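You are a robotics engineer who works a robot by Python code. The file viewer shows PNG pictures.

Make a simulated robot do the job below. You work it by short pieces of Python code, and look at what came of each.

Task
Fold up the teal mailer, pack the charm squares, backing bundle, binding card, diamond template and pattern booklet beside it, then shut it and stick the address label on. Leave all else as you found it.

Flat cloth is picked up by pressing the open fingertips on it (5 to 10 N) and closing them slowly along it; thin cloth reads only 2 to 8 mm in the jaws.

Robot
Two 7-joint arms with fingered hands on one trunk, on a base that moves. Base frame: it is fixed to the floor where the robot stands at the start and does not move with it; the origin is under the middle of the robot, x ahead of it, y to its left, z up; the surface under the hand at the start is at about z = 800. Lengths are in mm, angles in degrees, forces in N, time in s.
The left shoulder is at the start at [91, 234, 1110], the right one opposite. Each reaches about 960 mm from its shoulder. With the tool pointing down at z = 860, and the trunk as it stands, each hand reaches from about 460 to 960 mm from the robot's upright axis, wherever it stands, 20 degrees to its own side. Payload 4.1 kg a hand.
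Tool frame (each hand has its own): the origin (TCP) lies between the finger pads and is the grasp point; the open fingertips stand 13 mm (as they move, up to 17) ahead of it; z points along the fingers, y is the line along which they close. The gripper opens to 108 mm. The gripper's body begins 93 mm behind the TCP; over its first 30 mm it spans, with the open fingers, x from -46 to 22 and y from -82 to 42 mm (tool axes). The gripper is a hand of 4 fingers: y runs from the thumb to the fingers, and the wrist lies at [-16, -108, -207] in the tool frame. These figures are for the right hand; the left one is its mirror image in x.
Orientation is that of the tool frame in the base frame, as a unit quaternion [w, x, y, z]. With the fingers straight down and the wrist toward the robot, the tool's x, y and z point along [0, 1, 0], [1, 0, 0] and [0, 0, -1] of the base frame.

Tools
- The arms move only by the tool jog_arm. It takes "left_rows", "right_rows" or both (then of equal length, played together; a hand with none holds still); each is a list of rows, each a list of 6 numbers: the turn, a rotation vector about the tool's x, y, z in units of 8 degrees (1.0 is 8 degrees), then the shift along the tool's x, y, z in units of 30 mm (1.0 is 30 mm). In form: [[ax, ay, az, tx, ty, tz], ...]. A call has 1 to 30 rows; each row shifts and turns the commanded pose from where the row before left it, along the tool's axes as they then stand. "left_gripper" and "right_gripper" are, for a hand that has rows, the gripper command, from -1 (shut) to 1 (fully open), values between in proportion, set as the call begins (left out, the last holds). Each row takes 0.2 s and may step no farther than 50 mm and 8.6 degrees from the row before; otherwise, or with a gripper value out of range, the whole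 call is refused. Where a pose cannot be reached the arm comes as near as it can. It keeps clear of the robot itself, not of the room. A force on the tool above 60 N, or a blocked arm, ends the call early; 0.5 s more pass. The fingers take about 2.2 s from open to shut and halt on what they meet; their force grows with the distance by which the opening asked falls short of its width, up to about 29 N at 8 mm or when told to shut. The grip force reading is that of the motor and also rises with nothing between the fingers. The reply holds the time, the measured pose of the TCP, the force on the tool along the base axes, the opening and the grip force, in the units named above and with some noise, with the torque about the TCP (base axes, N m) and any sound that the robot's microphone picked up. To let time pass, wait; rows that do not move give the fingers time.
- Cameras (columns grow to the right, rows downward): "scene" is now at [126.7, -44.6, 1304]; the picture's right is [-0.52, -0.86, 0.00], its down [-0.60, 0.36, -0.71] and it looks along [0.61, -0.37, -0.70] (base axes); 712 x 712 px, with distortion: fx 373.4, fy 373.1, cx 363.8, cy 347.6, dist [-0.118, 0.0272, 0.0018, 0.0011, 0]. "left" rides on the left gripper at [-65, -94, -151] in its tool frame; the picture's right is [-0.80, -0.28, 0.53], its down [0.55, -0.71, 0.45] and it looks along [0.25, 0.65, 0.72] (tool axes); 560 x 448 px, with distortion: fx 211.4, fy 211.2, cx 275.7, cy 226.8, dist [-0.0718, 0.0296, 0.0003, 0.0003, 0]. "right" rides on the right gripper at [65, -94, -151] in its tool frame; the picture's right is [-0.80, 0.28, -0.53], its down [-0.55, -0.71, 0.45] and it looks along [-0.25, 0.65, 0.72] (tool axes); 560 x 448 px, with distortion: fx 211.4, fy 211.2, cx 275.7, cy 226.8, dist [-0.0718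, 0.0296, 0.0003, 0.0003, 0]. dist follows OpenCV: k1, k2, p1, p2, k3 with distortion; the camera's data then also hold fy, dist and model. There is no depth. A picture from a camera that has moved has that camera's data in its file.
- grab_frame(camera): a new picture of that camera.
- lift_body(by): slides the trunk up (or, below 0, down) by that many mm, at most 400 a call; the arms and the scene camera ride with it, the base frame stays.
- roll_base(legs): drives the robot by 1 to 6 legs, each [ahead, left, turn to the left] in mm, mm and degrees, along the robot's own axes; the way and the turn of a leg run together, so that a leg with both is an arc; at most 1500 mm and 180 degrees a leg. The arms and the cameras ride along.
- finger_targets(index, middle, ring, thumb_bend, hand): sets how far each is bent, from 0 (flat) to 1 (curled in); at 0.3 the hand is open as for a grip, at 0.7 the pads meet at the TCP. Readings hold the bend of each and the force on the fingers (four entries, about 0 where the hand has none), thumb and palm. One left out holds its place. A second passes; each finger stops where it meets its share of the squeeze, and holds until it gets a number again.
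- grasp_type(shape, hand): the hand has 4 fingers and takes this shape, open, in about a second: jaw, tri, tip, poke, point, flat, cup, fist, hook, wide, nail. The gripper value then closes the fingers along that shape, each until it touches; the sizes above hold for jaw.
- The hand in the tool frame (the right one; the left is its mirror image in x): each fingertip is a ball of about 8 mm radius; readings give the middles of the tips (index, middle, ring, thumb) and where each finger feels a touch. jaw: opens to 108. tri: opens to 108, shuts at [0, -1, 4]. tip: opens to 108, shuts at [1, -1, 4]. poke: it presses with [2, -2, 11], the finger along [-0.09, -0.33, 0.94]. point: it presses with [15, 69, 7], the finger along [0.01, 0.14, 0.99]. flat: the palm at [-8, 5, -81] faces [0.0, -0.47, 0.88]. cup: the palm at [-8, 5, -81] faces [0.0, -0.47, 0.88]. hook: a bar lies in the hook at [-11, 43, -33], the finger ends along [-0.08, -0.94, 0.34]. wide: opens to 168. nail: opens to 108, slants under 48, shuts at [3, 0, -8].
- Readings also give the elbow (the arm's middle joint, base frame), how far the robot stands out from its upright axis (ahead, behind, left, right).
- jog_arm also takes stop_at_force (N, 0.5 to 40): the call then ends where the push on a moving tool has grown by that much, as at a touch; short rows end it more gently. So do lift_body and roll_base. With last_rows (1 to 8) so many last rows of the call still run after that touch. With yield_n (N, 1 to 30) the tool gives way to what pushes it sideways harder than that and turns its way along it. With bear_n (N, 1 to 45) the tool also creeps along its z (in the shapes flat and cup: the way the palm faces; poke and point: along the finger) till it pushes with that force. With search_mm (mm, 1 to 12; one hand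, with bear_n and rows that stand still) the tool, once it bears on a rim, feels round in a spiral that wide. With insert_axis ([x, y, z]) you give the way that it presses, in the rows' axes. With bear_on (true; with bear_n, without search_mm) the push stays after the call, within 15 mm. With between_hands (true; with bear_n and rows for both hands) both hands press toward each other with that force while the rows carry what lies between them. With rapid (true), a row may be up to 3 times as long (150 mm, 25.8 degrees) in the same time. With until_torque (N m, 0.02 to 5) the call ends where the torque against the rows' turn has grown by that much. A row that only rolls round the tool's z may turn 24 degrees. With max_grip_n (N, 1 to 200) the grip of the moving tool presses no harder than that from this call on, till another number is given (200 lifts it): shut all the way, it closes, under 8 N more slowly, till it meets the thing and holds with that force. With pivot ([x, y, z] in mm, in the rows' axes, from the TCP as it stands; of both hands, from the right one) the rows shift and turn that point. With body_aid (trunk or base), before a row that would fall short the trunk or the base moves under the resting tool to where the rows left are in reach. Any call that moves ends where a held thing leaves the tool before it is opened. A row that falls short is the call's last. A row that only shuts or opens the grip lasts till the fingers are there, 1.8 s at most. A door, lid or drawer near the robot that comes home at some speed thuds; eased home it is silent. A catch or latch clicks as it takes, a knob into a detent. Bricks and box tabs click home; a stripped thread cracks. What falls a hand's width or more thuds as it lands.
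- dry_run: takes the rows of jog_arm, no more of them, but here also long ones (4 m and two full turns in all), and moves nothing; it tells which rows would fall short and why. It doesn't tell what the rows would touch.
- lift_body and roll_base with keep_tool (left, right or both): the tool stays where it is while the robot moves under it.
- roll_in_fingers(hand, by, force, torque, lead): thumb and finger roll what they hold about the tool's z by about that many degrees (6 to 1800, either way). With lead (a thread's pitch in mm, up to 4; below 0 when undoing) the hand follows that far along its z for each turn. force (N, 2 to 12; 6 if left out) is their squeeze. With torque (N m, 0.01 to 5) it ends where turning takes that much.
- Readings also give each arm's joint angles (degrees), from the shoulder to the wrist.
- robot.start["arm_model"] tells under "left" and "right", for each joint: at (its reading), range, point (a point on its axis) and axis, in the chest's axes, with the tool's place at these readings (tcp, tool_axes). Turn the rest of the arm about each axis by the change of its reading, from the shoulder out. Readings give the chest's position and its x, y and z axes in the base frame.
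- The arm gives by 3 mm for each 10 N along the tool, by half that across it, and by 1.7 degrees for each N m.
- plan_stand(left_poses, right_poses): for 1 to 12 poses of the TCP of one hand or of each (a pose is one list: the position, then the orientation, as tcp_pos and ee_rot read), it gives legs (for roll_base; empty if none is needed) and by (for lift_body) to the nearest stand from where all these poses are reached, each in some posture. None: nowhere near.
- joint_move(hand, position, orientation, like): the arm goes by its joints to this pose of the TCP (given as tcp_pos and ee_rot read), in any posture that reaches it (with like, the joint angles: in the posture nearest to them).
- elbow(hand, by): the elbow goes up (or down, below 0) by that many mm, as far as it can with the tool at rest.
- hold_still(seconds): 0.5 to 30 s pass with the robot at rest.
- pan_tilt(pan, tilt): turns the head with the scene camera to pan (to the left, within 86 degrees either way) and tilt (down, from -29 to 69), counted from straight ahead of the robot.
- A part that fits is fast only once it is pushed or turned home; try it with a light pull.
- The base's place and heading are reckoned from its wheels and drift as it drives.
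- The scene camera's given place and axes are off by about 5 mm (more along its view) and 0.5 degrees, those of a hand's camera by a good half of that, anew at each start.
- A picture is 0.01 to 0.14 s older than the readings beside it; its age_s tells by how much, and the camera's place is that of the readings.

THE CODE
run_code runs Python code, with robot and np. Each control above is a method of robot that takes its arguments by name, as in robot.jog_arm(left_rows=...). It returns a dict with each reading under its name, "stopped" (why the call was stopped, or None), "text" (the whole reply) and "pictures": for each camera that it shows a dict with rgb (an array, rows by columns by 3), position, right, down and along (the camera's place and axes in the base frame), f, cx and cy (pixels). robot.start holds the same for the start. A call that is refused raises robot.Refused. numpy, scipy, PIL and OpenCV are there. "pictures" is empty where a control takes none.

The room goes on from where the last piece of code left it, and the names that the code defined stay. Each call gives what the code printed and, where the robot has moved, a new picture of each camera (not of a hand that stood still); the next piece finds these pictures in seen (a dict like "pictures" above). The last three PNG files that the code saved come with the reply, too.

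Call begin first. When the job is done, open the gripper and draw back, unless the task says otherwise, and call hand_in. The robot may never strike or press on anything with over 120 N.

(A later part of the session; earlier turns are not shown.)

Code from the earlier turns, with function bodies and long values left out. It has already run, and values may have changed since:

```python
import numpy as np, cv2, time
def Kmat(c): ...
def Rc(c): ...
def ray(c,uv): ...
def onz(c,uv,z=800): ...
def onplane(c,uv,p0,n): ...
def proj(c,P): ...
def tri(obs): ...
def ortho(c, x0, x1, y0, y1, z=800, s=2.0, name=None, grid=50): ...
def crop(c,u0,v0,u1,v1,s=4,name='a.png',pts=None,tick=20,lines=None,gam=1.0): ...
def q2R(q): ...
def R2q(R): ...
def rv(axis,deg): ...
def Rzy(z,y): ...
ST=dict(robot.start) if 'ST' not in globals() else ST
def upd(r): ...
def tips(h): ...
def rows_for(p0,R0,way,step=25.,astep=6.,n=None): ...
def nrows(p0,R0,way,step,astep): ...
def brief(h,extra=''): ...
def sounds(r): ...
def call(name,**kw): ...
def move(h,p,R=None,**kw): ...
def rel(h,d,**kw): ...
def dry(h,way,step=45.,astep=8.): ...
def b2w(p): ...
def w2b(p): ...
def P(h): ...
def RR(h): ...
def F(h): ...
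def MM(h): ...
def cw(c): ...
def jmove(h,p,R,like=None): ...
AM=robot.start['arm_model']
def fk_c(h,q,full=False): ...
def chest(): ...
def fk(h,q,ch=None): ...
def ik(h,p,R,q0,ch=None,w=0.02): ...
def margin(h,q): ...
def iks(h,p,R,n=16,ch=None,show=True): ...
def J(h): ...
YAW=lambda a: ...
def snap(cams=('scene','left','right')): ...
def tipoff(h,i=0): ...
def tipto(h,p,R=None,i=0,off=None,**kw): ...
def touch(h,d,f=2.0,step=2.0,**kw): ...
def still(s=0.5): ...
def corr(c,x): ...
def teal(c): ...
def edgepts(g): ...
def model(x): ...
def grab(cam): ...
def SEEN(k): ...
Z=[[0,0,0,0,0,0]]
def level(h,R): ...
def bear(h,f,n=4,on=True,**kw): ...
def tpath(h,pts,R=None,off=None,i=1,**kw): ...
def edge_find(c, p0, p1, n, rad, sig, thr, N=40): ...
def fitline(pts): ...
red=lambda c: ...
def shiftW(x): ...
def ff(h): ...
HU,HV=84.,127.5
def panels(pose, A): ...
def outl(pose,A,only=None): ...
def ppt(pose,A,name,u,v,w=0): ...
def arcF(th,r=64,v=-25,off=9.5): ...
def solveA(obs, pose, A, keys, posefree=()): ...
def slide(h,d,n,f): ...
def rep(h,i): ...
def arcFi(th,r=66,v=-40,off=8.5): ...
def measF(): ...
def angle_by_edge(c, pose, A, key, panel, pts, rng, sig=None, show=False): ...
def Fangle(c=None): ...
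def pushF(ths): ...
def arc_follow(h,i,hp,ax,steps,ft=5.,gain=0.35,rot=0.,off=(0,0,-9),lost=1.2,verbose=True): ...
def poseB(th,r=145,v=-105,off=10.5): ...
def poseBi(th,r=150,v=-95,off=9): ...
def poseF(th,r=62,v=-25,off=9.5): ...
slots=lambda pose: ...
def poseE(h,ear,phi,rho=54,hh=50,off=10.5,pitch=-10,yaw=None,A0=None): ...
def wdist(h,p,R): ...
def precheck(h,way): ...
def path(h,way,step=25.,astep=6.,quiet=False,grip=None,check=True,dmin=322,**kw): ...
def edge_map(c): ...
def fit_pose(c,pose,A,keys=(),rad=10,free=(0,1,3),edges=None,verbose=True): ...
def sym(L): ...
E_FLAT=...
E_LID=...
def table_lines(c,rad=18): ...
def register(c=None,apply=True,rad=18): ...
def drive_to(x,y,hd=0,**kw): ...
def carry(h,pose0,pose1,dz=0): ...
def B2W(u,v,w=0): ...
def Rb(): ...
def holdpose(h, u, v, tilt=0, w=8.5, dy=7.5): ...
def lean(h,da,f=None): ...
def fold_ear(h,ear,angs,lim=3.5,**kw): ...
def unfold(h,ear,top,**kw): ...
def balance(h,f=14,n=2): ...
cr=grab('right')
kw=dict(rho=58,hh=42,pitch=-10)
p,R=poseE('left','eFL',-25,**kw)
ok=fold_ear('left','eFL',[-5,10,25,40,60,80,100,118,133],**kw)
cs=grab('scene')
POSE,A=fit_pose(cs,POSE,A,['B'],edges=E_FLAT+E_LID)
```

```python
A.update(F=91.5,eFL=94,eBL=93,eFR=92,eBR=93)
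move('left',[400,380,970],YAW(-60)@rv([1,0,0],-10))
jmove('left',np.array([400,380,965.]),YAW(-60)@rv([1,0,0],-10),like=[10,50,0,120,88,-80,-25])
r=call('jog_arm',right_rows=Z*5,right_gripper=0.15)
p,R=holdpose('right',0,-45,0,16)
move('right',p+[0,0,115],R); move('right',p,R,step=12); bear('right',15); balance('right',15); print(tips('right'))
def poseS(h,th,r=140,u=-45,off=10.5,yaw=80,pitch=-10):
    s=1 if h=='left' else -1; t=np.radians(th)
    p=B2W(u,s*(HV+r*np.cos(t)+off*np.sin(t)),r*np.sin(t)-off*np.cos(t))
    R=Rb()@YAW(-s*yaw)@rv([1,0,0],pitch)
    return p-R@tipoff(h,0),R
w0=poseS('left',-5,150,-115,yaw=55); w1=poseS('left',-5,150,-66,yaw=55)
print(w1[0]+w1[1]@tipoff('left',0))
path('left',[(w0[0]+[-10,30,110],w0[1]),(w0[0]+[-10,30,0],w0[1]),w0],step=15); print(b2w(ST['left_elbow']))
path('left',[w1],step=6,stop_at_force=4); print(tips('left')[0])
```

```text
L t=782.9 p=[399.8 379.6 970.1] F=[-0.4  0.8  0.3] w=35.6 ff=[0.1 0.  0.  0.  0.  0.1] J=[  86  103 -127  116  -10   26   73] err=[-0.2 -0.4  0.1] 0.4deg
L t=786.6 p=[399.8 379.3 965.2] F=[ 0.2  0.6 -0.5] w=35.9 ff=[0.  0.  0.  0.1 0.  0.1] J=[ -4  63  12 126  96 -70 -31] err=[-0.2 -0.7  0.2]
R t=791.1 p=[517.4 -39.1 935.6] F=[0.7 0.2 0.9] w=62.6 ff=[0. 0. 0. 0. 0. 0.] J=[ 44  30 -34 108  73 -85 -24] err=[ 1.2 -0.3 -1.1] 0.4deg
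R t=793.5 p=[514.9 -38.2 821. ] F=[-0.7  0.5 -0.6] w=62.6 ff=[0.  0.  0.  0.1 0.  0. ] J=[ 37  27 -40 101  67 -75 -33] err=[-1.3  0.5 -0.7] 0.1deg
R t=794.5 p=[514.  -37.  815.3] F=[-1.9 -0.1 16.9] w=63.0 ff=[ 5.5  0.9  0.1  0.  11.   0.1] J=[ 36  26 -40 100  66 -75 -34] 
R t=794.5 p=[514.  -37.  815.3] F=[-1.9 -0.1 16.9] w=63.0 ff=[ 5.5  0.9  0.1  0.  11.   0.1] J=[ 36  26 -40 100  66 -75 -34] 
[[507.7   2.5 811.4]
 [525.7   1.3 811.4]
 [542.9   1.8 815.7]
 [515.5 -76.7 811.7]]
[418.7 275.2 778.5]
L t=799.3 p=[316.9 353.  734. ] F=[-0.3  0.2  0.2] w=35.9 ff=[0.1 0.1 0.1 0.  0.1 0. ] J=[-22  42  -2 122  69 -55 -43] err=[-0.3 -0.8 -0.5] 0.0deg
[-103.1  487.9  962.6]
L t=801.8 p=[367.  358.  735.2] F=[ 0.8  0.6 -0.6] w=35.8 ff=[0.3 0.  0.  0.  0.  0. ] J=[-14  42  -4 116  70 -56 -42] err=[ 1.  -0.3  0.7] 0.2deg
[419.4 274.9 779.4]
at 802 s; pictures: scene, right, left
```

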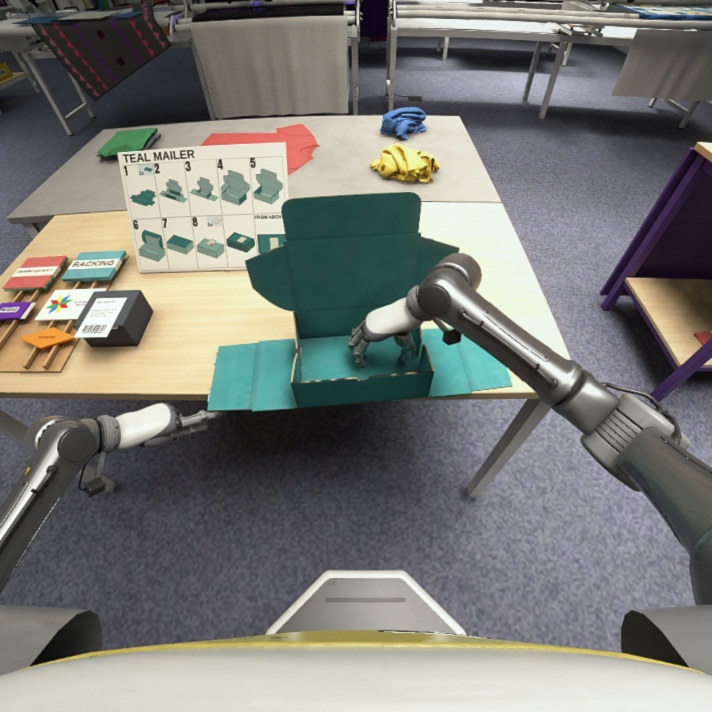

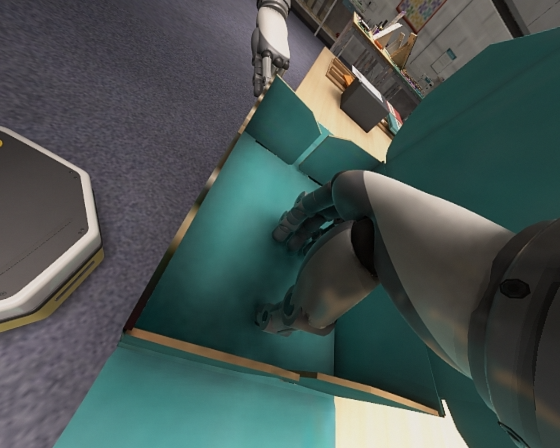

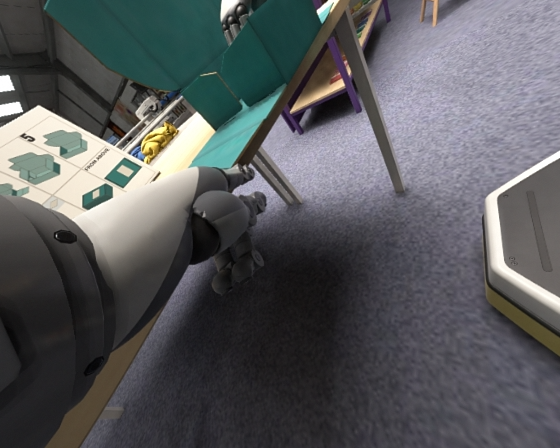

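```python
def run(h,ways,lim=5,step=6,i=0):
    for lab,w in ways:
        r=path(h,[w],step=step,astep=3,quiet=True,stop_at_force=lim); print(lab,tips(h)[i],F(h),ff(h),ff('left' if h=='right' else 'right'))
        if r['stopped'] or ff(h).max()>lim+1.5: return False
    return True
ok=run('left',[(t,poseS('left',t,r,u,yaw=yw)) for t,r,u,yw in[(4,150,-66,55),(15,148,-66,55),(28,145,-64,58),(42,142,-50,68),(58,140,-35,76),(74,140,-25,80),(86,140,-20,82)]],lim=4,step=8)
cs=grab('scene');cr=grab('right'); A['oL']=84;A['sL']=3;A['iL']=2
crop(cs,200,250,440,430,5,'b.png',lines=outl(POSE,A,['oL','sL','iL','base']))
crop(cr,160,0,440,220,4,'a.png',lines=outl(POSE,A,['oL','sL','iL','base']))
```

```text
4 [418.1 277.6 802.6] [-0.4  0.7  0.8] [0.5 0.1 0.  0.  0.  0. ] [0.6 4.7 0.  0.1 9.7 0.1]
15 [419.3 272.4 830. ] [-0.5 -0.2 -0.6] [0.8 0.  0.1 0.  0.  0. ] [ 0.   4.6  0.   0.  11.3  0.1]
28 [422.1 260.9 857.5] [-0.7  2.  -0.6] [1.2 0.  0.1 0.  0.  0.1] [ 0.   4.2  0.1  0.  11.   0.1]
42 [438.3 241.9 886.8] [-0.1  1.4 -0.4] [1.3 0.  0.  0.  0.  0.1] [0.  5.5 0.  0.  9.5 0. ]
58 [456.  216.1 910.1] [-0.3  1.4 -1.4] [1.1 0.  0.1 0.  0.1 0. ] [0.3 5.  0.  0.  9.4 0.1]
74 [468.9 182.2 926.7] [-0.9  0.5 -0.5] [1.  0.  0.  0.  0.  0.1] [ 0.5  4.6  0.1  0.  10.5  0.1]
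86 [477.2 152.2 936.3] [-0.7  0.5  0.4] [0.8 0.1 0.  0.  0.  0. ] [ 0.2  4.2  0.   0.  10.5  0. ]
at 815 s; pictures: scene, left, b.png, a.png
```

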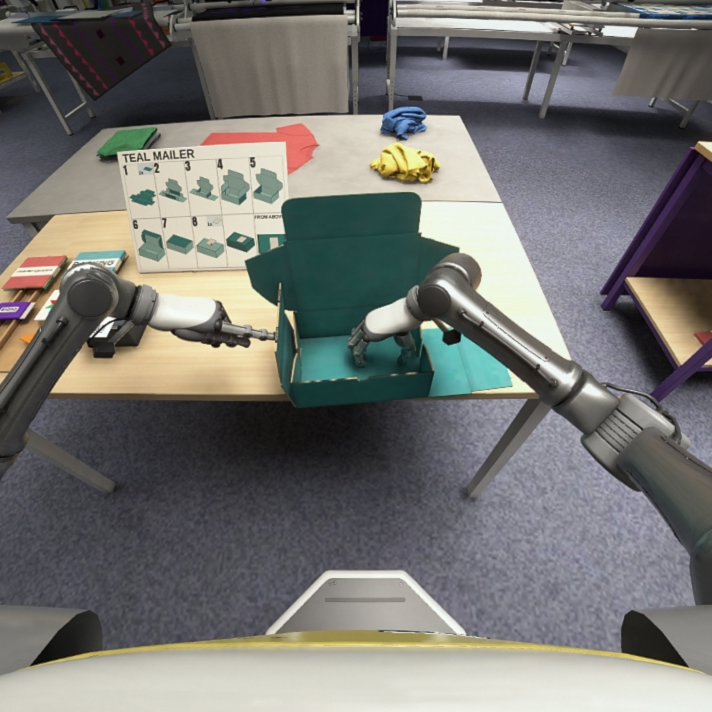

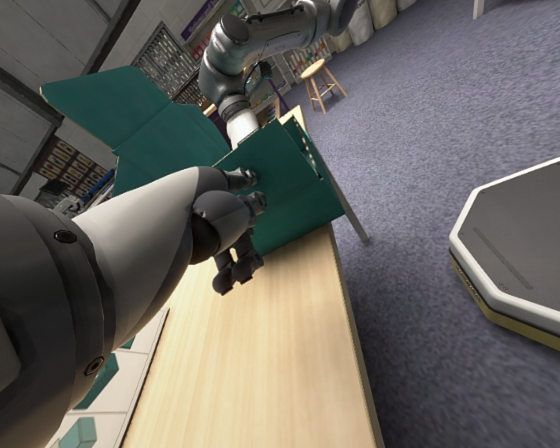

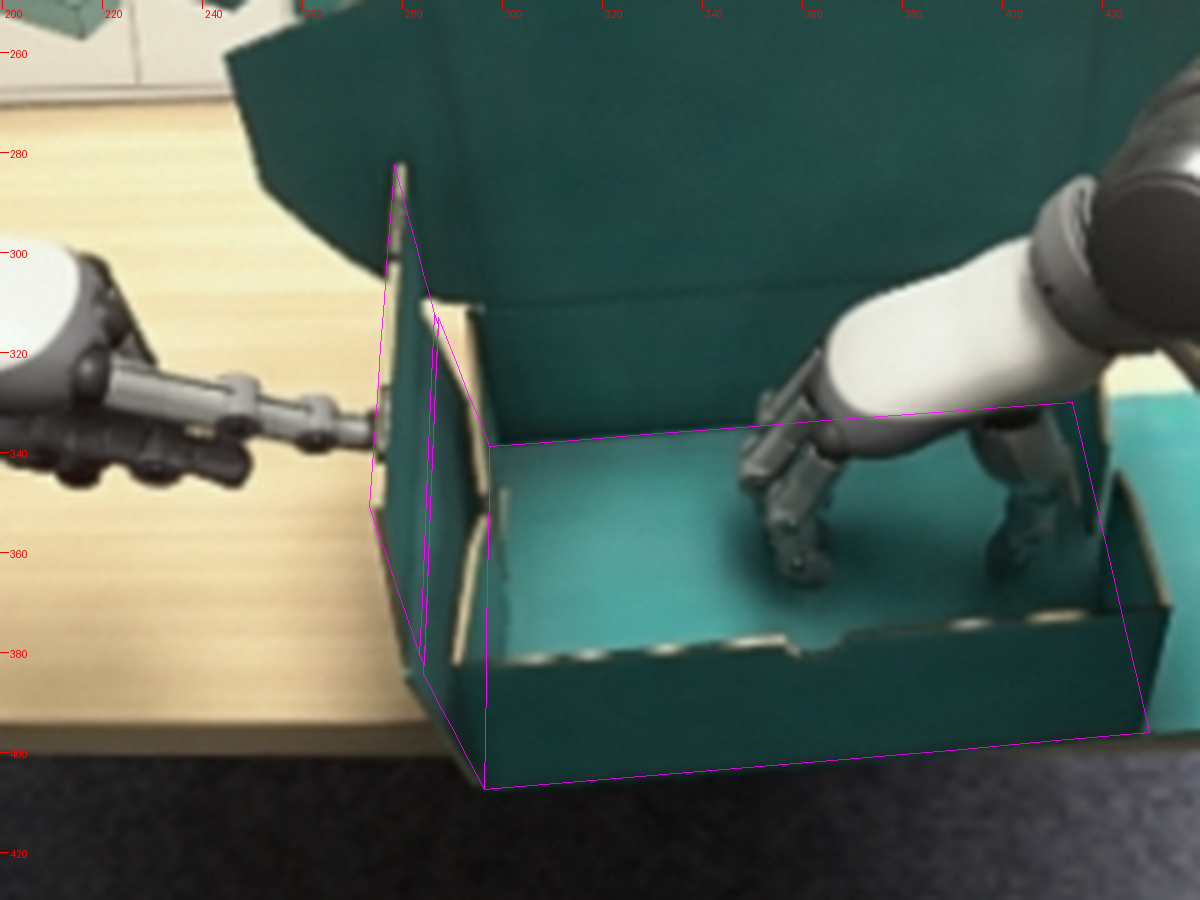

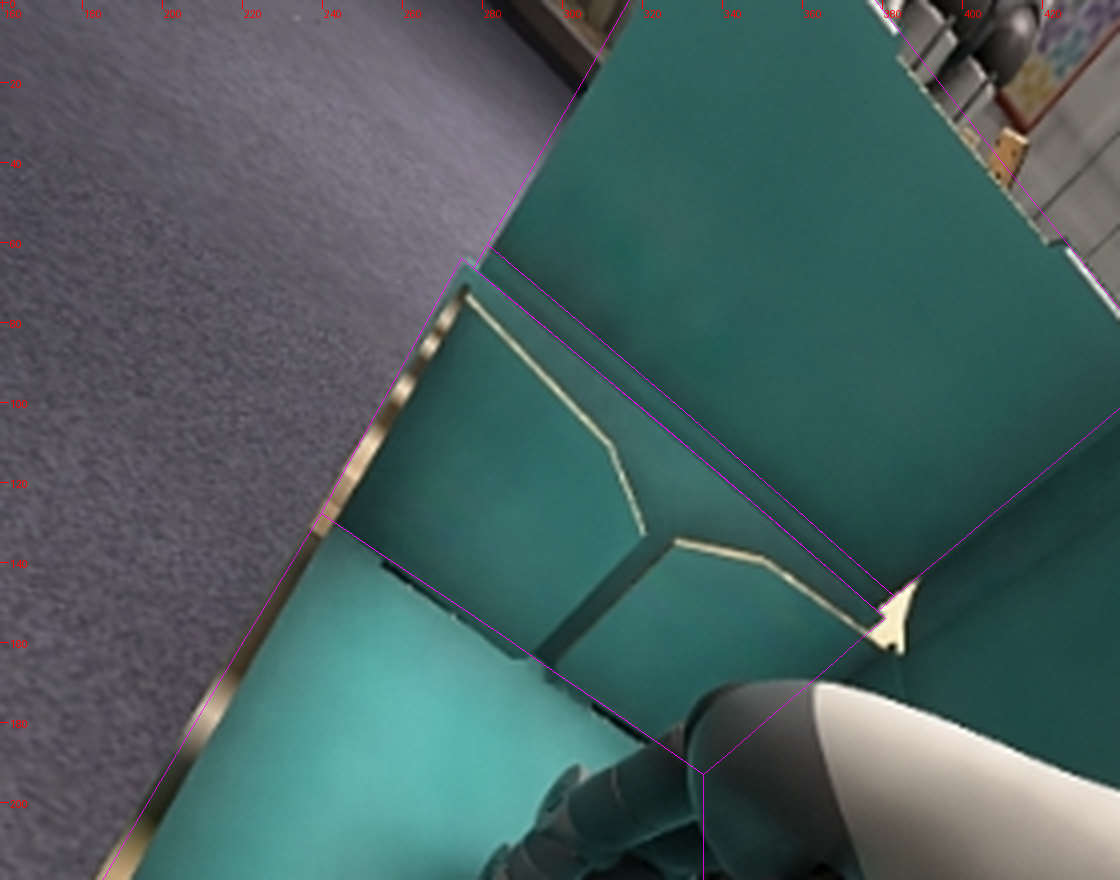

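```python
import inspect
import os
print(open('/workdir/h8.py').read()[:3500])
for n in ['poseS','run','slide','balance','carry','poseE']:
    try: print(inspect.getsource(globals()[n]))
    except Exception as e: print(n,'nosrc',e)
cs=grab('scene'); cl=grab('left'); cr=grab('right')
crop(cs,0,0,712,712,1.5,'a.png',lines=outl(POSE,A),tick=50)
crop(cl,0,0,560,448,2,'b.png',tick=50)
crop(cr,0,0,560,448,2,'c.png',tick=50)
brief('left');brief('right')
print(os.listdir('/workdir/runs')[-5:])
```

```text
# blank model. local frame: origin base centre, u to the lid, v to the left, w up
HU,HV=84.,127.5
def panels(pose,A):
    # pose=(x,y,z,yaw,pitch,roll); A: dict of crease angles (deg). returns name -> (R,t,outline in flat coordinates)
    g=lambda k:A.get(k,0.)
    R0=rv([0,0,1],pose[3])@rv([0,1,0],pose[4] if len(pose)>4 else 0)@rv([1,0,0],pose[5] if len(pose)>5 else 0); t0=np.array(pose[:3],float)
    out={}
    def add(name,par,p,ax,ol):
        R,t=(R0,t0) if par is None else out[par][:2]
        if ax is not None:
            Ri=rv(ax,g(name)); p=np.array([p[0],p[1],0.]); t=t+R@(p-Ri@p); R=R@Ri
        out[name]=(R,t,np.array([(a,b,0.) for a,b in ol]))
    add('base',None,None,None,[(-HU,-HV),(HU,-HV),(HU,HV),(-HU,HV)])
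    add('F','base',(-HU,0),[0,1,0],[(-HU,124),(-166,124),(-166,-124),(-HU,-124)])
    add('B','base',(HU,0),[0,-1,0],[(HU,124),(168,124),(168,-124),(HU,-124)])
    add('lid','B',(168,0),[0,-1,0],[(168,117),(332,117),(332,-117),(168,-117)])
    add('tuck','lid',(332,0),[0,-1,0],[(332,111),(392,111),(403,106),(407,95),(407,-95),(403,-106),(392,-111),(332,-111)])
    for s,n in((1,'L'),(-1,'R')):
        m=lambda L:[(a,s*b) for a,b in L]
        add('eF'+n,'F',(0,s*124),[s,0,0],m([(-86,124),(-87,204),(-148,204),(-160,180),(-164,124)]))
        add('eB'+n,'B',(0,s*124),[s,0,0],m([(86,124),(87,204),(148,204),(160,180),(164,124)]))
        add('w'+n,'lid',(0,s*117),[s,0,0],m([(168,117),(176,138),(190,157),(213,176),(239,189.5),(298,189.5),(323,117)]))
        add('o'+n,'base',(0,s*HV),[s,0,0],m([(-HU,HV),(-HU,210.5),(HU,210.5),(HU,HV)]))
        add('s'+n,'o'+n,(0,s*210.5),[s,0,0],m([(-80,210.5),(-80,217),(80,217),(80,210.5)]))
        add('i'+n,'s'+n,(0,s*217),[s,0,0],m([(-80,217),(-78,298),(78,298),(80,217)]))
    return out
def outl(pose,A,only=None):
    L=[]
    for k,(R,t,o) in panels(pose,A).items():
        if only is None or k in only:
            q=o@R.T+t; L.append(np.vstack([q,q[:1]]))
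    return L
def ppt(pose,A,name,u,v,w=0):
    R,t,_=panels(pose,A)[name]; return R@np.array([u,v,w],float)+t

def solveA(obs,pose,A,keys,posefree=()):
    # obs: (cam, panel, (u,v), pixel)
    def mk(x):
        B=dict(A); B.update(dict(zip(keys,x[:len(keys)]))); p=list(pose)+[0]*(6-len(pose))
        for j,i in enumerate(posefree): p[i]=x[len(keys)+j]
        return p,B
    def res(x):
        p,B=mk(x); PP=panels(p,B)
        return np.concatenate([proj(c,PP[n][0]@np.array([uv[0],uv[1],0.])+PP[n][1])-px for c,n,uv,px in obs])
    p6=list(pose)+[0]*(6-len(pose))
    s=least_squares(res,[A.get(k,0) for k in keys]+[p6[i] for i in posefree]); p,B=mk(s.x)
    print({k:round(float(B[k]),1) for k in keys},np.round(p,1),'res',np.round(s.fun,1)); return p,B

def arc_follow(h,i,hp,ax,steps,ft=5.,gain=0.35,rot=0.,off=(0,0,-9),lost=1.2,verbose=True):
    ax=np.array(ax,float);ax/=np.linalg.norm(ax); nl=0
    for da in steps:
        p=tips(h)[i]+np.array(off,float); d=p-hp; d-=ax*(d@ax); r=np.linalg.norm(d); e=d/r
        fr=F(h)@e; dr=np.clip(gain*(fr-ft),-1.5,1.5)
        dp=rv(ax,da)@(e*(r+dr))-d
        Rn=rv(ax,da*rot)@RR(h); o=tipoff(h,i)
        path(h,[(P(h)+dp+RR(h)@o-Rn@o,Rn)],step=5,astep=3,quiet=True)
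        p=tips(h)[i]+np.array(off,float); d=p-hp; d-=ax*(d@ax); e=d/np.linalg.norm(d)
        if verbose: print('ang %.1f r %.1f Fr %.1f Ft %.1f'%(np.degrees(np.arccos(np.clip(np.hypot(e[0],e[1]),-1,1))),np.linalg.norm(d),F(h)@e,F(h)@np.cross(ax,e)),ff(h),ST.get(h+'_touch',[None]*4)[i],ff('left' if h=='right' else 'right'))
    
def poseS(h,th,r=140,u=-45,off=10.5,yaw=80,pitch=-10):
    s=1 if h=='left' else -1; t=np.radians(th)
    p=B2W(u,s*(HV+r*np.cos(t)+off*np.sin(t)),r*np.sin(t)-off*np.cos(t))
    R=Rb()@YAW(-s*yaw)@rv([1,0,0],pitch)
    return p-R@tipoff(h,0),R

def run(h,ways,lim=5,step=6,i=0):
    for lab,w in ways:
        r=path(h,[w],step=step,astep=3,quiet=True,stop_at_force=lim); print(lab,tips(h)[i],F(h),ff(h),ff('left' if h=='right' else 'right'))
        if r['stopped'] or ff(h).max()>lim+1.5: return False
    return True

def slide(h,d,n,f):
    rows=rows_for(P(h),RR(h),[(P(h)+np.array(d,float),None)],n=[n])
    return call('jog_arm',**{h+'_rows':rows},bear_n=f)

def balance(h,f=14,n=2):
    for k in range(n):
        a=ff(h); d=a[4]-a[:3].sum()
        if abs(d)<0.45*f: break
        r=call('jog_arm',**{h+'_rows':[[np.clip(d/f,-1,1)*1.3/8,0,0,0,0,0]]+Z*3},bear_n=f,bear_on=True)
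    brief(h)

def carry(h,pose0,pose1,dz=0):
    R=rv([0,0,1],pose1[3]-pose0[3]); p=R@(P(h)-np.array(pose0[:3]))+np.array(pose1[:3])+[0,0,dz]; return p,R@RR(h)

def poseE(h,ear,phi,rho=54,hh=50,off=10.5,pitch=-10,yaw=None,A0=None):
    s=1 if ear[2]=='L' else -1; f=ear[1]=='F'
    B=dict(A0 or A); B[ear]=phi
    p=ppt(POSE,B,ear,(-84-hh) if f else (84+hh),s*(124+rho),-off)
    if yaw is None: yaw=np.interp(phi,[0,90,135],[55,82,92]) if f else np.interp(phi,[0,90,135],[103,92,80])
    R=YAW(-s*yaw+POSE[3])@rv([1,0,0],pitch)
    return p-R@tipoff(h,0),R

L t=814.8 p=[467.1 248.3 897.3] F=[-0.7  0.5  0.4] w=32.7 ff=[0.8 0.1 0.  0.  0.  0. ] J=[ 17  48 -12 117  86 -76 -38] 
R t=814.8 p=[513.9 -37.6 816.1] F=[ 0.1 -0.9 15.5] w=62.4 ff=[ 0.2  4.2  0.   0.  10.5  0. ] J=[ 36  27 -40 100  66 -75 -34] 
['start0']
at 815 s; pictures: a.png, b.png, c.png
```

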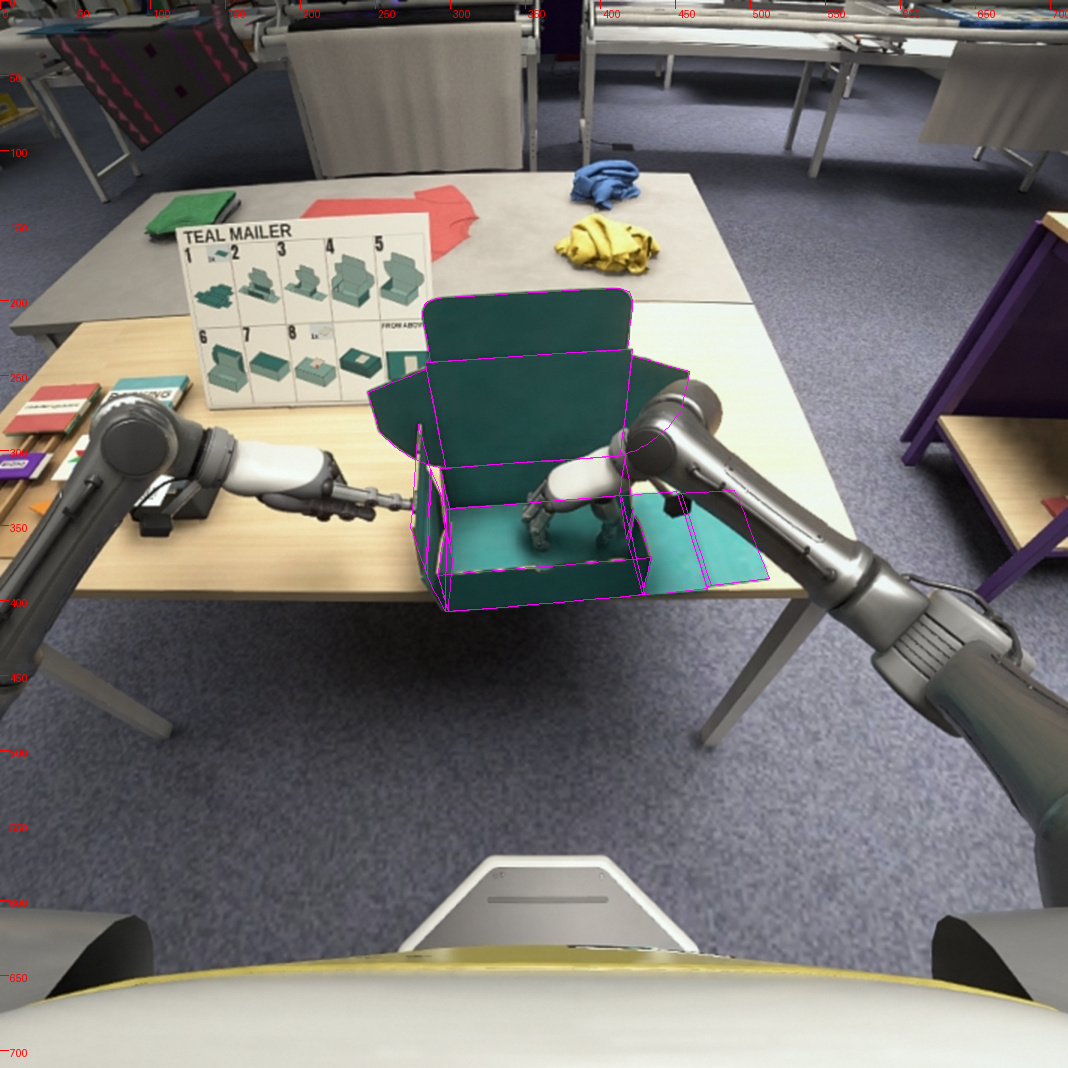

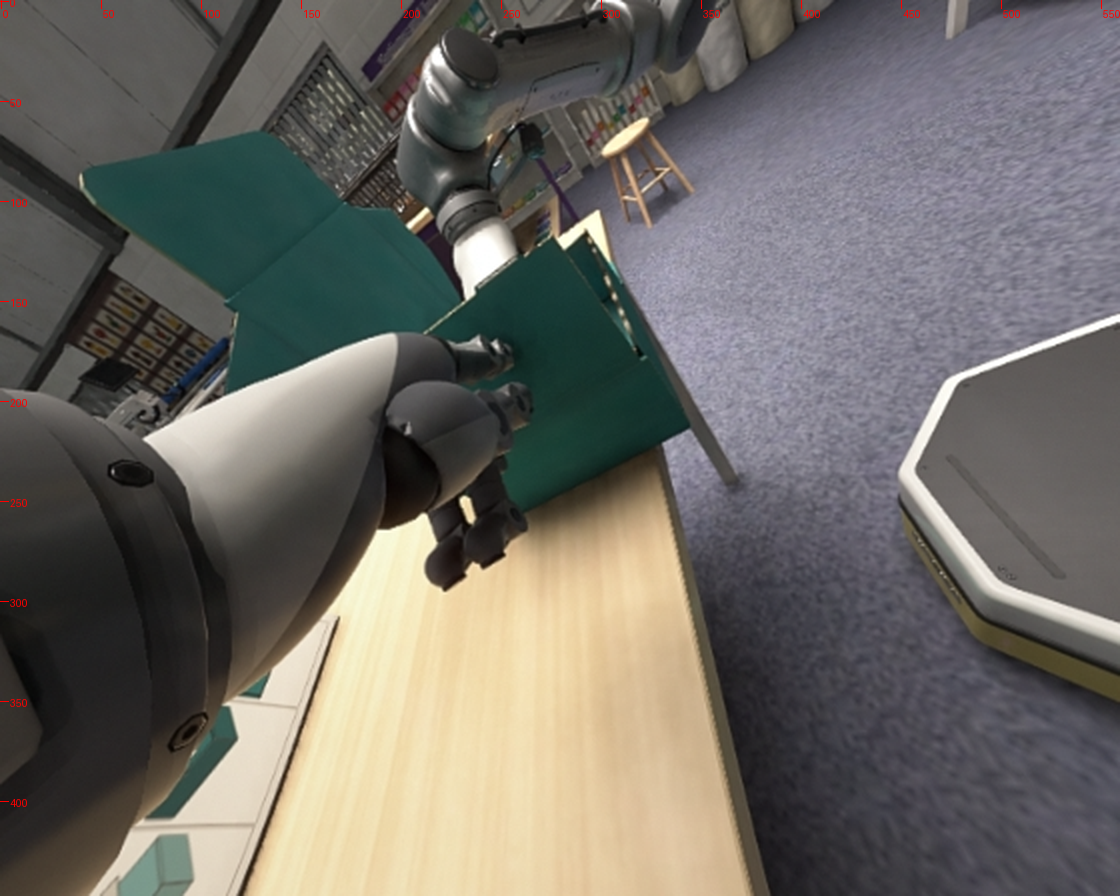

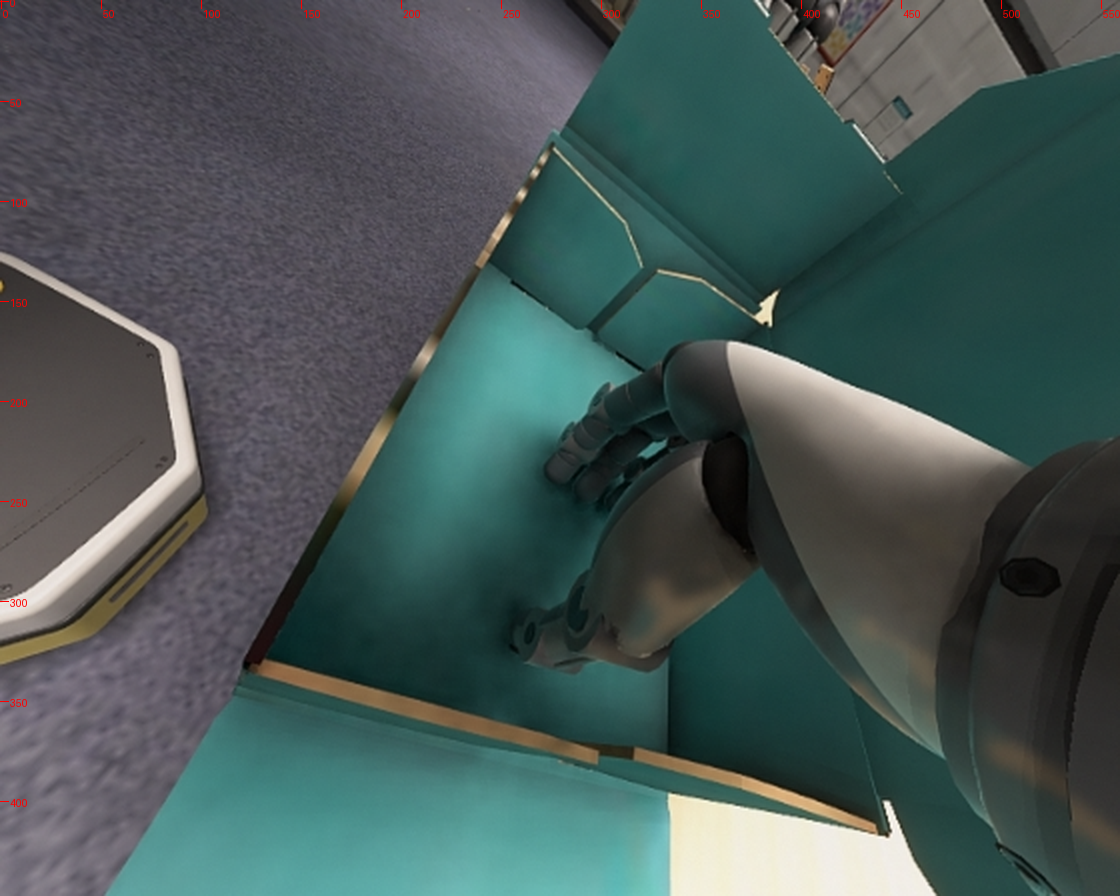

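```python
def LOC(p): return (np.array(p,float)-np.array(POSE[:3]))@Rb()
def FL(h): return F(h)@Rb()
def RS(h,pitch,yaw=90): return Rb()@YAW((-1 if h=='left' else 1)*yaw)@rv([1,0,0],pitch)
h='left'
R1=RS(h,-28,87)
print(LOC(tips(h)))
p1=B2W(-22,148,146)-R1@tipoff(h,0)
print(ik(h,p1,R1,J(h)), wdist(h,p1,R1), LOC(p1))
for ph,pit,op in [(0,-28,108),(45,-28,108),(90,-20,60),(135,0,45),(180,0,10)]:
    t=np.radians(ph); C=B2W(0,124-55*np.sin(t)+10*np.cos(t),83+55*np.cos(t)+10*np.sin(t)); R=RS(h,pit)
    p=C-R@np.array([10,op/2+7.5,4]); q,e=ik(h,p,R,J(h)); print(ph,np.round(q),round(e,1),round(margin(h,q)),round(wdist(h,p,R)))
print(AM['left']['range'])
```

```text
[[-19.1 148.2 134.3]
 [-11.9 268.4 134.4]
 [  2.8 274.9 138.3]
 [-27.1 194.6 134.4]]
(array([ 14.9,  40.4,  -5.2, 105.2, 100.5, -76.6, -57.6]), np.float64(0.00697073840760767)) 534.9154525423838 [-13.5 227.8  79.7]
0 [ 19.  40.  -8. 108. 100. -77. -53.] 0.0 36 524
45 [ 21.  37. -12. 109.  96. -74. -50.] 0.0 35 520
90 [ 25.  34. -21. 110.  84. -73. -42.] 0.0 34 514
135 [ 31.  34. -32. 111.  69. -81. -31.] 0.0 33 509
180 [ 29.  35. -31. 109.  69. -80. -35.] 0.0 35 516
[[-66.0, 170.0], [-23.0, 147.0], [-147.0, 147.0], [2.0, 144.0], [-164.0, 164.0], [-115.0, 115.0], [-172.0, 172.0]]
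at 815 s; pictures: none, as the robot has not moved
```

```python
path(h,[(p1,R1)],step=6,astep=3,stop_at_force=5)
call('finger_targets',hand='left',index=0.15); still(0.7); print(LOC(tips(h)),ff(h))
call('grasp_type',shape='jaw',hand='left'); still(1.5); print(LOC(tips(h)),ff(h)); brief(h)
print(ST['left_fingertips'])
```

```text
L t=816.7 p=[475.3 232.1 883.5] F=[ 0.2  0.3 -0.3] w=33.2 ff=[0.6 0.1 0.  0.  0.  0.1] J=[ 15  42  -6 106 102 -75 -58] err=[-0.2 -0.   1.8] 0.3deg
[[-20.8 152.2 138.8]
 [ -3.7 261.7 112. ]
 [ 11.4 267.8 114.4]
 [-26.2 194.4 131.6]] [0.7 0.  0.1 0.1 0.  0. ]
[[-19.4 171.9 107.2]
 [  0.3 171.9 106.9]
 [ 17.  174.4 109.9]
 [ -8.8 280.9  50.7]] [0.  0.3 0.  0.1 0.  0. ]
L t=820.8 p=[475.5 232.1 883.5] F=[0.  0.2 0.1] w=105.3 ff=[0.  0.3 0.  0.1 0.  0. ] J=[ 15  42  -6 106 102 -75 -58] 
[[-8.9, 61.1, 3.5], [10.8, 61.9, 4.3], [27.6, 61.9, 1.0], [7.4, -61.0, 2.3]]
at 821 s; pictures: scene, left
```

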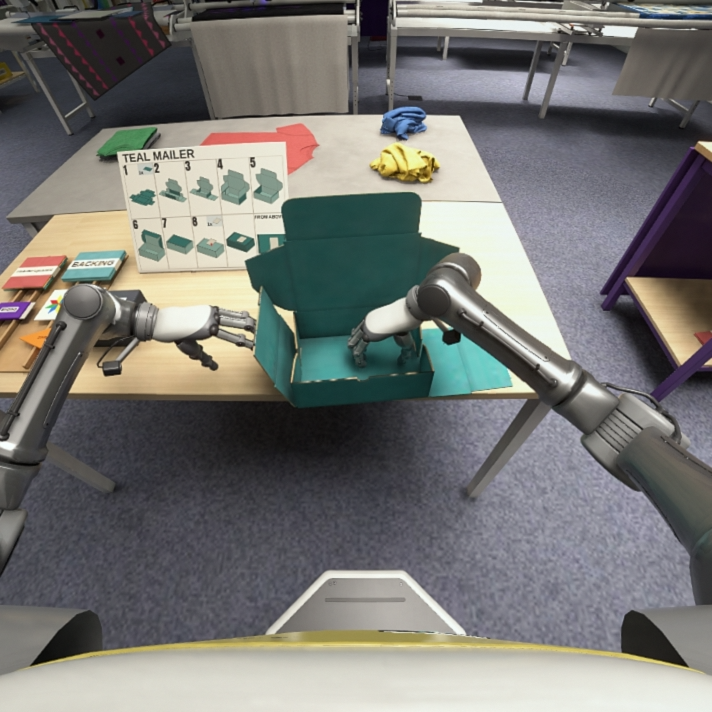

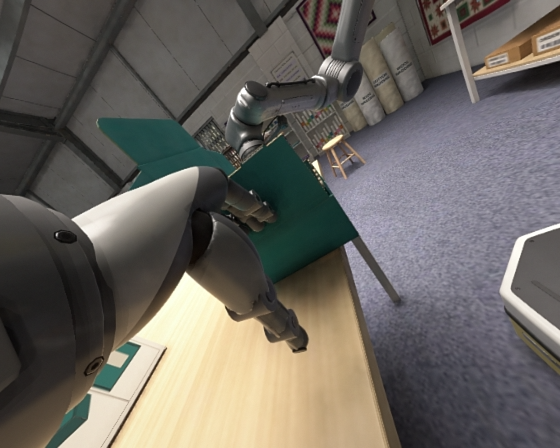

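```python
def Cphi(h,ph,r=55,u=0,Hv=124,Hh=83):
    s=1 if h=='left' else -1; t=np.radians(ph)
    return B2W(u,s*(Hv-r*np.sin(t)+10*np.cos(t)),Hh+r*np.cos(t)+10*np.sin(t))
def ftp(h,C,pit,yaw=90): 
    R=RS(h,pit,yaw); return C-R@tipoff(h,1),R
ways=[('up',ftp(h,B2W(0,160,135),-28,89)),('90',ftp(h,B2W(0,140,140),-28,90))]+[(ph,ftp(h,Cphi(h,ph,57),-28)) for ph in (0,15,30,45,60)]
run(h,ways,lim=8,i=1)
cr=grab('right'); crop(cr,200,0,500,240,3.5,'c.png',tick=50)
```

```text
up [493.1 167.2 937.5] [-0.4  0.9 -0.5] [0.  0.5 0.1 0.2 0.  0. ] [ 1.3  2.3  0.   0.  11.4  0.1]
90 [496.1 146.7 941.5] [-0.5  0.8  0.4] [0.4 0.2 0.1 0.1 0.  0. ] [ 0.   4.6  0.   0.1 10.2  0. ]
0 [495.9 139.8 940.6] [-0.8  0.9 -1. ] [0.  0.7 0.  0.  0.  0.1] [ 0.1  3.8  0.   0.  11.1  0.1]
15 [497.4 126.1 944.9] [ 0.6  2.  -1.3] [0.  1.6 0.1 0.  0.  0.1] [1.3 3.9 0.1 0.1 9.6 0. ]
30 [498.3 112.2 939.2] [-0.2  3.1  0.2] [0.  2.2 0.  0.  0.  0. ] [0.  4.8 0.1 0.1 9.9 0.1]
45 [502.4  95.1 932.3] [-1.1  1.4  0.8] [0.  1.9 0.  0.  0.1 0.2] [ 2.7  1.2  0.1  0.  10.8  0. ]
60 [501.9  85.5 924.1] [-0.7  1.7  2. ] [0.  2.2 0.  0.  0.1 0. ] [ 0.1  1.2  0.   0.  14.4  0. ]
at 829 s; pictures: scene, left, c.png
```

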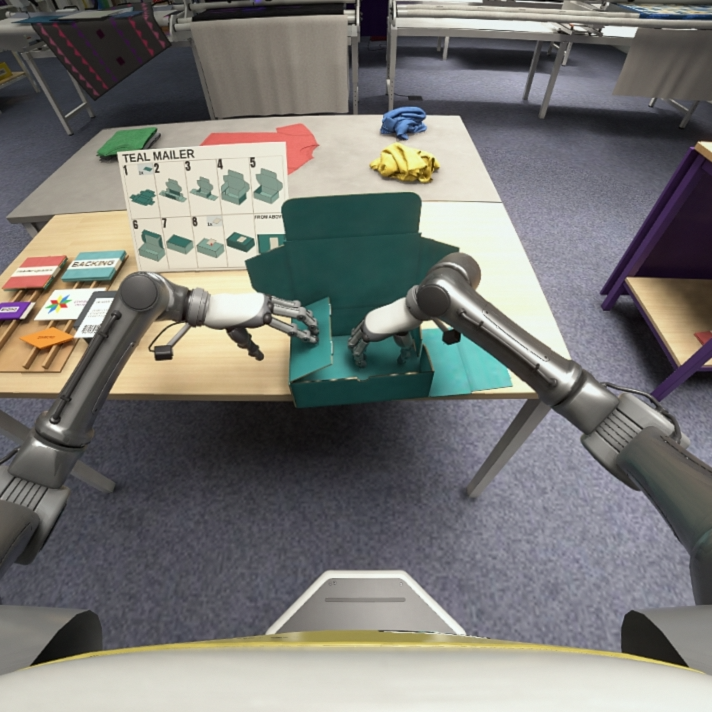

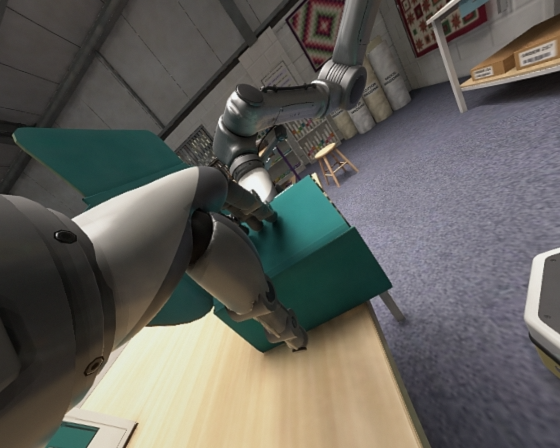

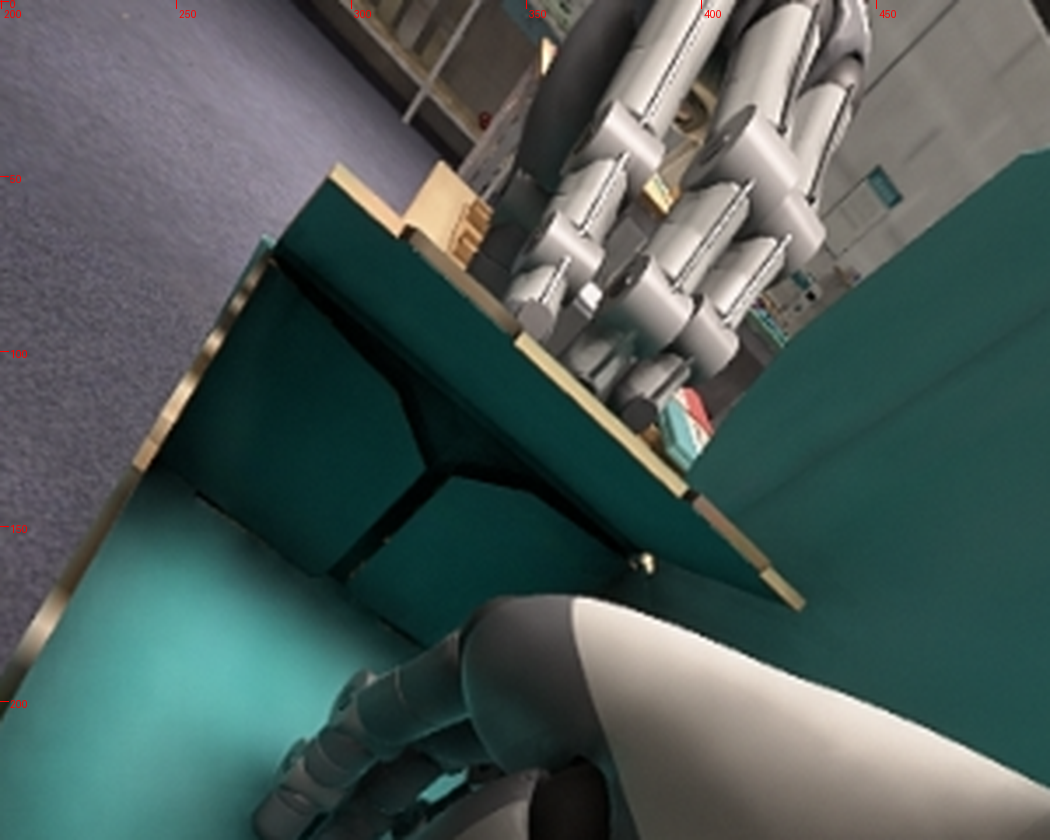

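```python
def gv(op): return float(np.clip(op/54.-1,-1,1))
OPN={'left':108.,'right':62.}
def stepjaw(h,C,pit,op,lim=10,yaw=90,lab=''):
    # middle fingertip to C, with new opening op
    o=tipoff(h,1).copy(); o[1]-=(OPN[h]-op)/2
    R=RS(h,pit,yaw); kw={} if abs(op-OPN[h])<0.1 else dict(grip=gv(op))
    r=path(h,[(C-R@o,R)],step=6,astep=3,quiet=True,stop_at_force=lim,**kw); OPN[h]=op
    t=LOC(tips(h)); print(lab,'w=%.1f'%ST[h+'_gripper_width'],t[1],t[3],FL(h),ff(h),tipoff(h,1),tipoff(h,3))
    return not r['stopped']
for ph,op,pit in [(68,100,-28),(75,90,-27),(80,80,-26),(85,72,-25),(90,66,-24)]:
    if not stepjaw(h,Cphi(h,ph,55),pit,op,lab=ph): break
cr=grab('right'); crop(cr,200,0,500,240,3.5,'c.png',tick=50)
```

```text
68 w=103.5 [ -1.1  78.1 109.6] [ -6.3 164.4  60.9] [-0.8 -0.2  3.2] [2.1 0.6 0.1 0.1 0.  0. ] [ 9.9 56.8  3.8] [  4.9 -42.3   6.4]
75 w=84.3 [  0.7  72.9 108.6] [ -4.7 156.4  67. ] [-1.3  0.4  2.9] [1.  0.7 0.1 0.1 0.  0.1] [ 9.7 52.5  4.4] [  4.1 -40.7   3.5]
80 w=71.5 [  0.1  70.9 101. ] [ -5.7 148.8  65. ] [-0.4 -0.3  1.6] [0.2 1.5 0.1 0.  0.  0. ] [ 9.6 47.1  4.2] [  3.8 -38.7   2.4]
85 w=63.2 [ -0.1  69.5 100.2] [ -7.2 139.6  67.9] [-0.1 -1.1  1.3] [1.6 0.5 0.  0.1 0.  0.1] [ 9.9 44.8  4.1] [  2.9 -32.4   3.6]
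90 w=65.9 [ 0.5 70.1 92.1] [ -5.1 145.2  60.8] [-0.9  0.7  1.9] [0.  2.4 0.1 0.  0.  0.1] [ 9.3 40.6  5. ] [  3.7 -40.8   3.3]
at 833 s; pictures: scene, left, c.png
```

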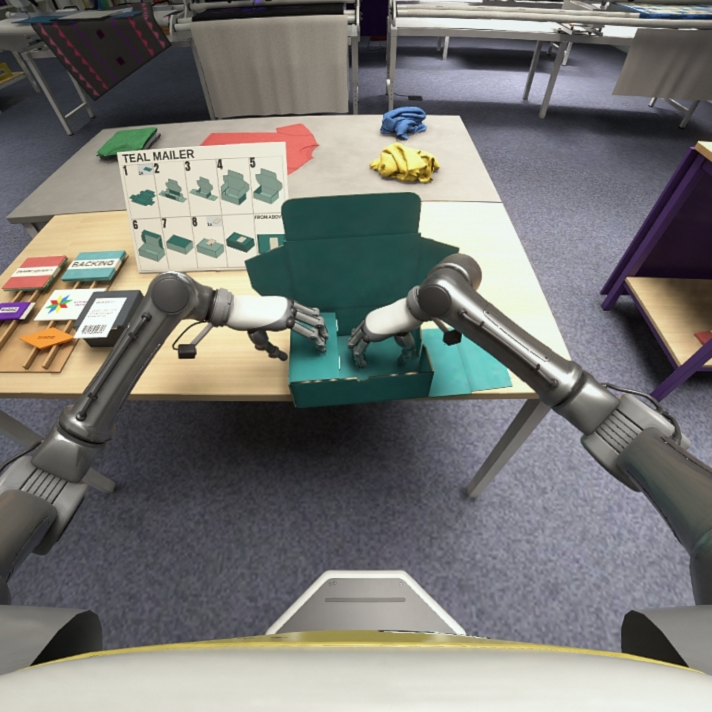

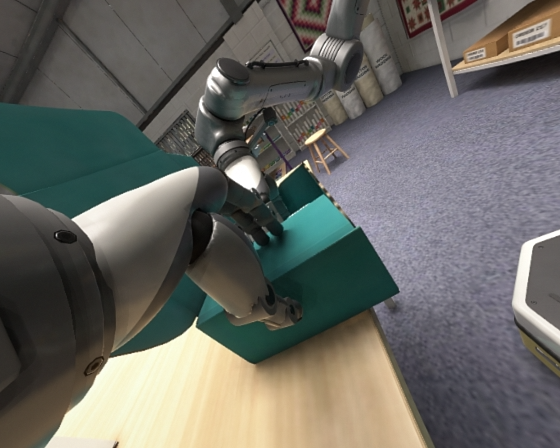

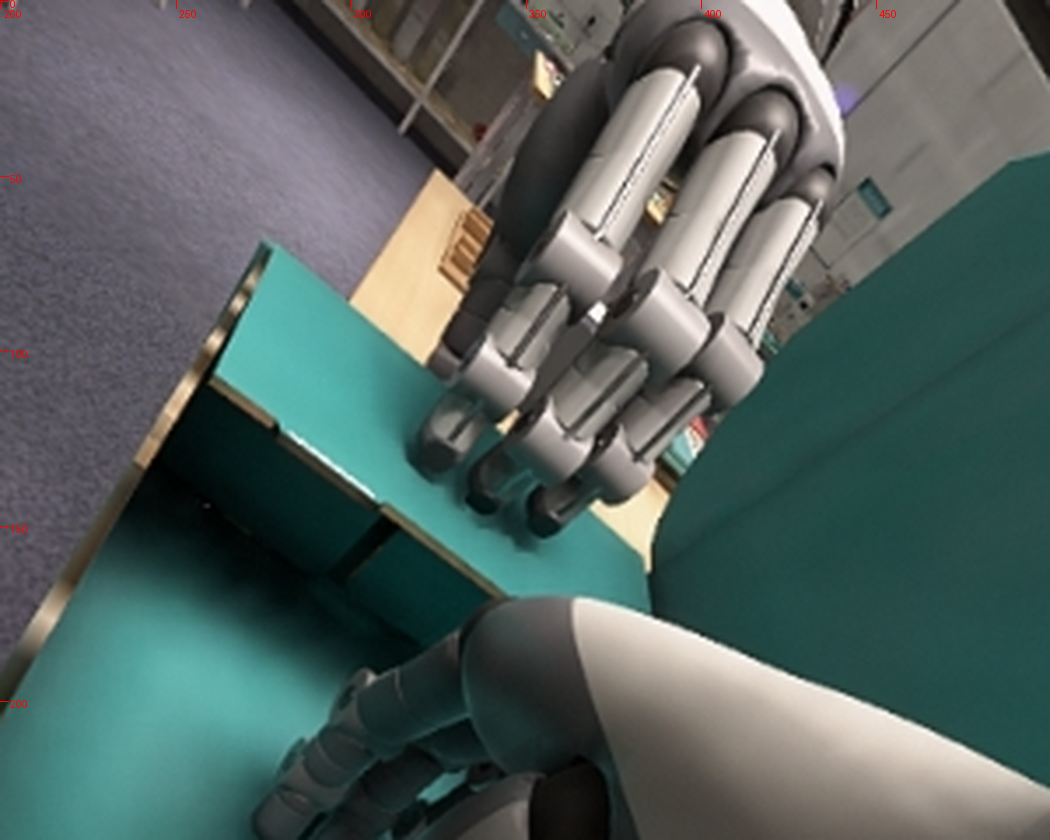

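```python
def stepCT(h,ph,Th,r=55,Tv=138,lim=10):
    s=1 if h=='left' else -1
    C=Cphi(h,ph,r); c=LOC(C); dv=Tv-s*c[1]; dh=c[2]-Th
    op=np.hypot(dv,dh)-15.5; pit=-np.degrees(np.arctan2(dh,dv))
    if abs(op-OPN[h])<3.2: op=OPN[h]
    R=RS(h,pit); o=np.array([9.5*s,op/2+7.7,4.5]); kw={} if op==OPN[h] else dict(grip=gv(op))
    r_=path(h,[(C-R@o,R)],step=5,astep=3,quiet=True,stop_at_force=lim,**kw); OPN[h]=op
    t=LOC(tips(h)); print(ph,'op %.0f w=%.1f'%(op,ST[h+'_gripper_width']),t[1],t[3],FL(h),ff(h),tipoff(h,1),tipoff(h,3))
    return not r_['stopped']
for ph,Th in [(97,60),(105,57),(115,52),(125,48),(135,44)]:
    if not stepCT(h,ph,Th): break
cr=grab('right'); crop(cr,200,0,500,240,3.5,'c.png',tick=50)
cl=grab('left'); crop(cl,180,150,440,380,4,'b.png',tick=50)
```

```text
97 op 59 w=57.6 [-0.8 70.8 86.7] [ -6.5 140.3  62.2] [0.4 0.1 3.2] [0.  2.2 0.  0.  0.5 0.1] [ 9.8 36.3  4. ] [  3.9 -37.4   2.6]
105 op 59 w=59.8 [ 1.2 66.3 78.1] [ -4.9 138.5  57.5] [-0.4  1.1  2.4] [0.  2.5 0.  0.  0.2 0. ] [10.2 37.5  4.1] [  4.2 -37.5   2.5]
115 op 55 w=53.9 [ 0.2 70.  69.4] [ -7.1 136.6  53.9] [0.7 1.1 3.4] [1.2 1.5 0.1 0.  3.7 0.1] [10.  34.8  4. ] [  2.8 -33.6   3.3]
125 op 50 w=48.2 [ 1.1 74.5 61.1] [ -5.9 137.5  49.8] [-1.   1.6  3.6] [2.  0.5 0.3 0.  3.9 0. ] [ 9.8 32.1  3.6] [  2.9 -32.    3.3]
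135 op 45 w=40.3 [ 0.2 82.4 49.7] [ -7.4 137.6  45.1] [2.1 3.1 3.6] [2.1 0.4 0.1 0.  4.7 0. ] [ 9.7 27.4  4.1] [  2.  -28.    2.5]
at 838 s; pictures: scene, left, c.png, b.png
```

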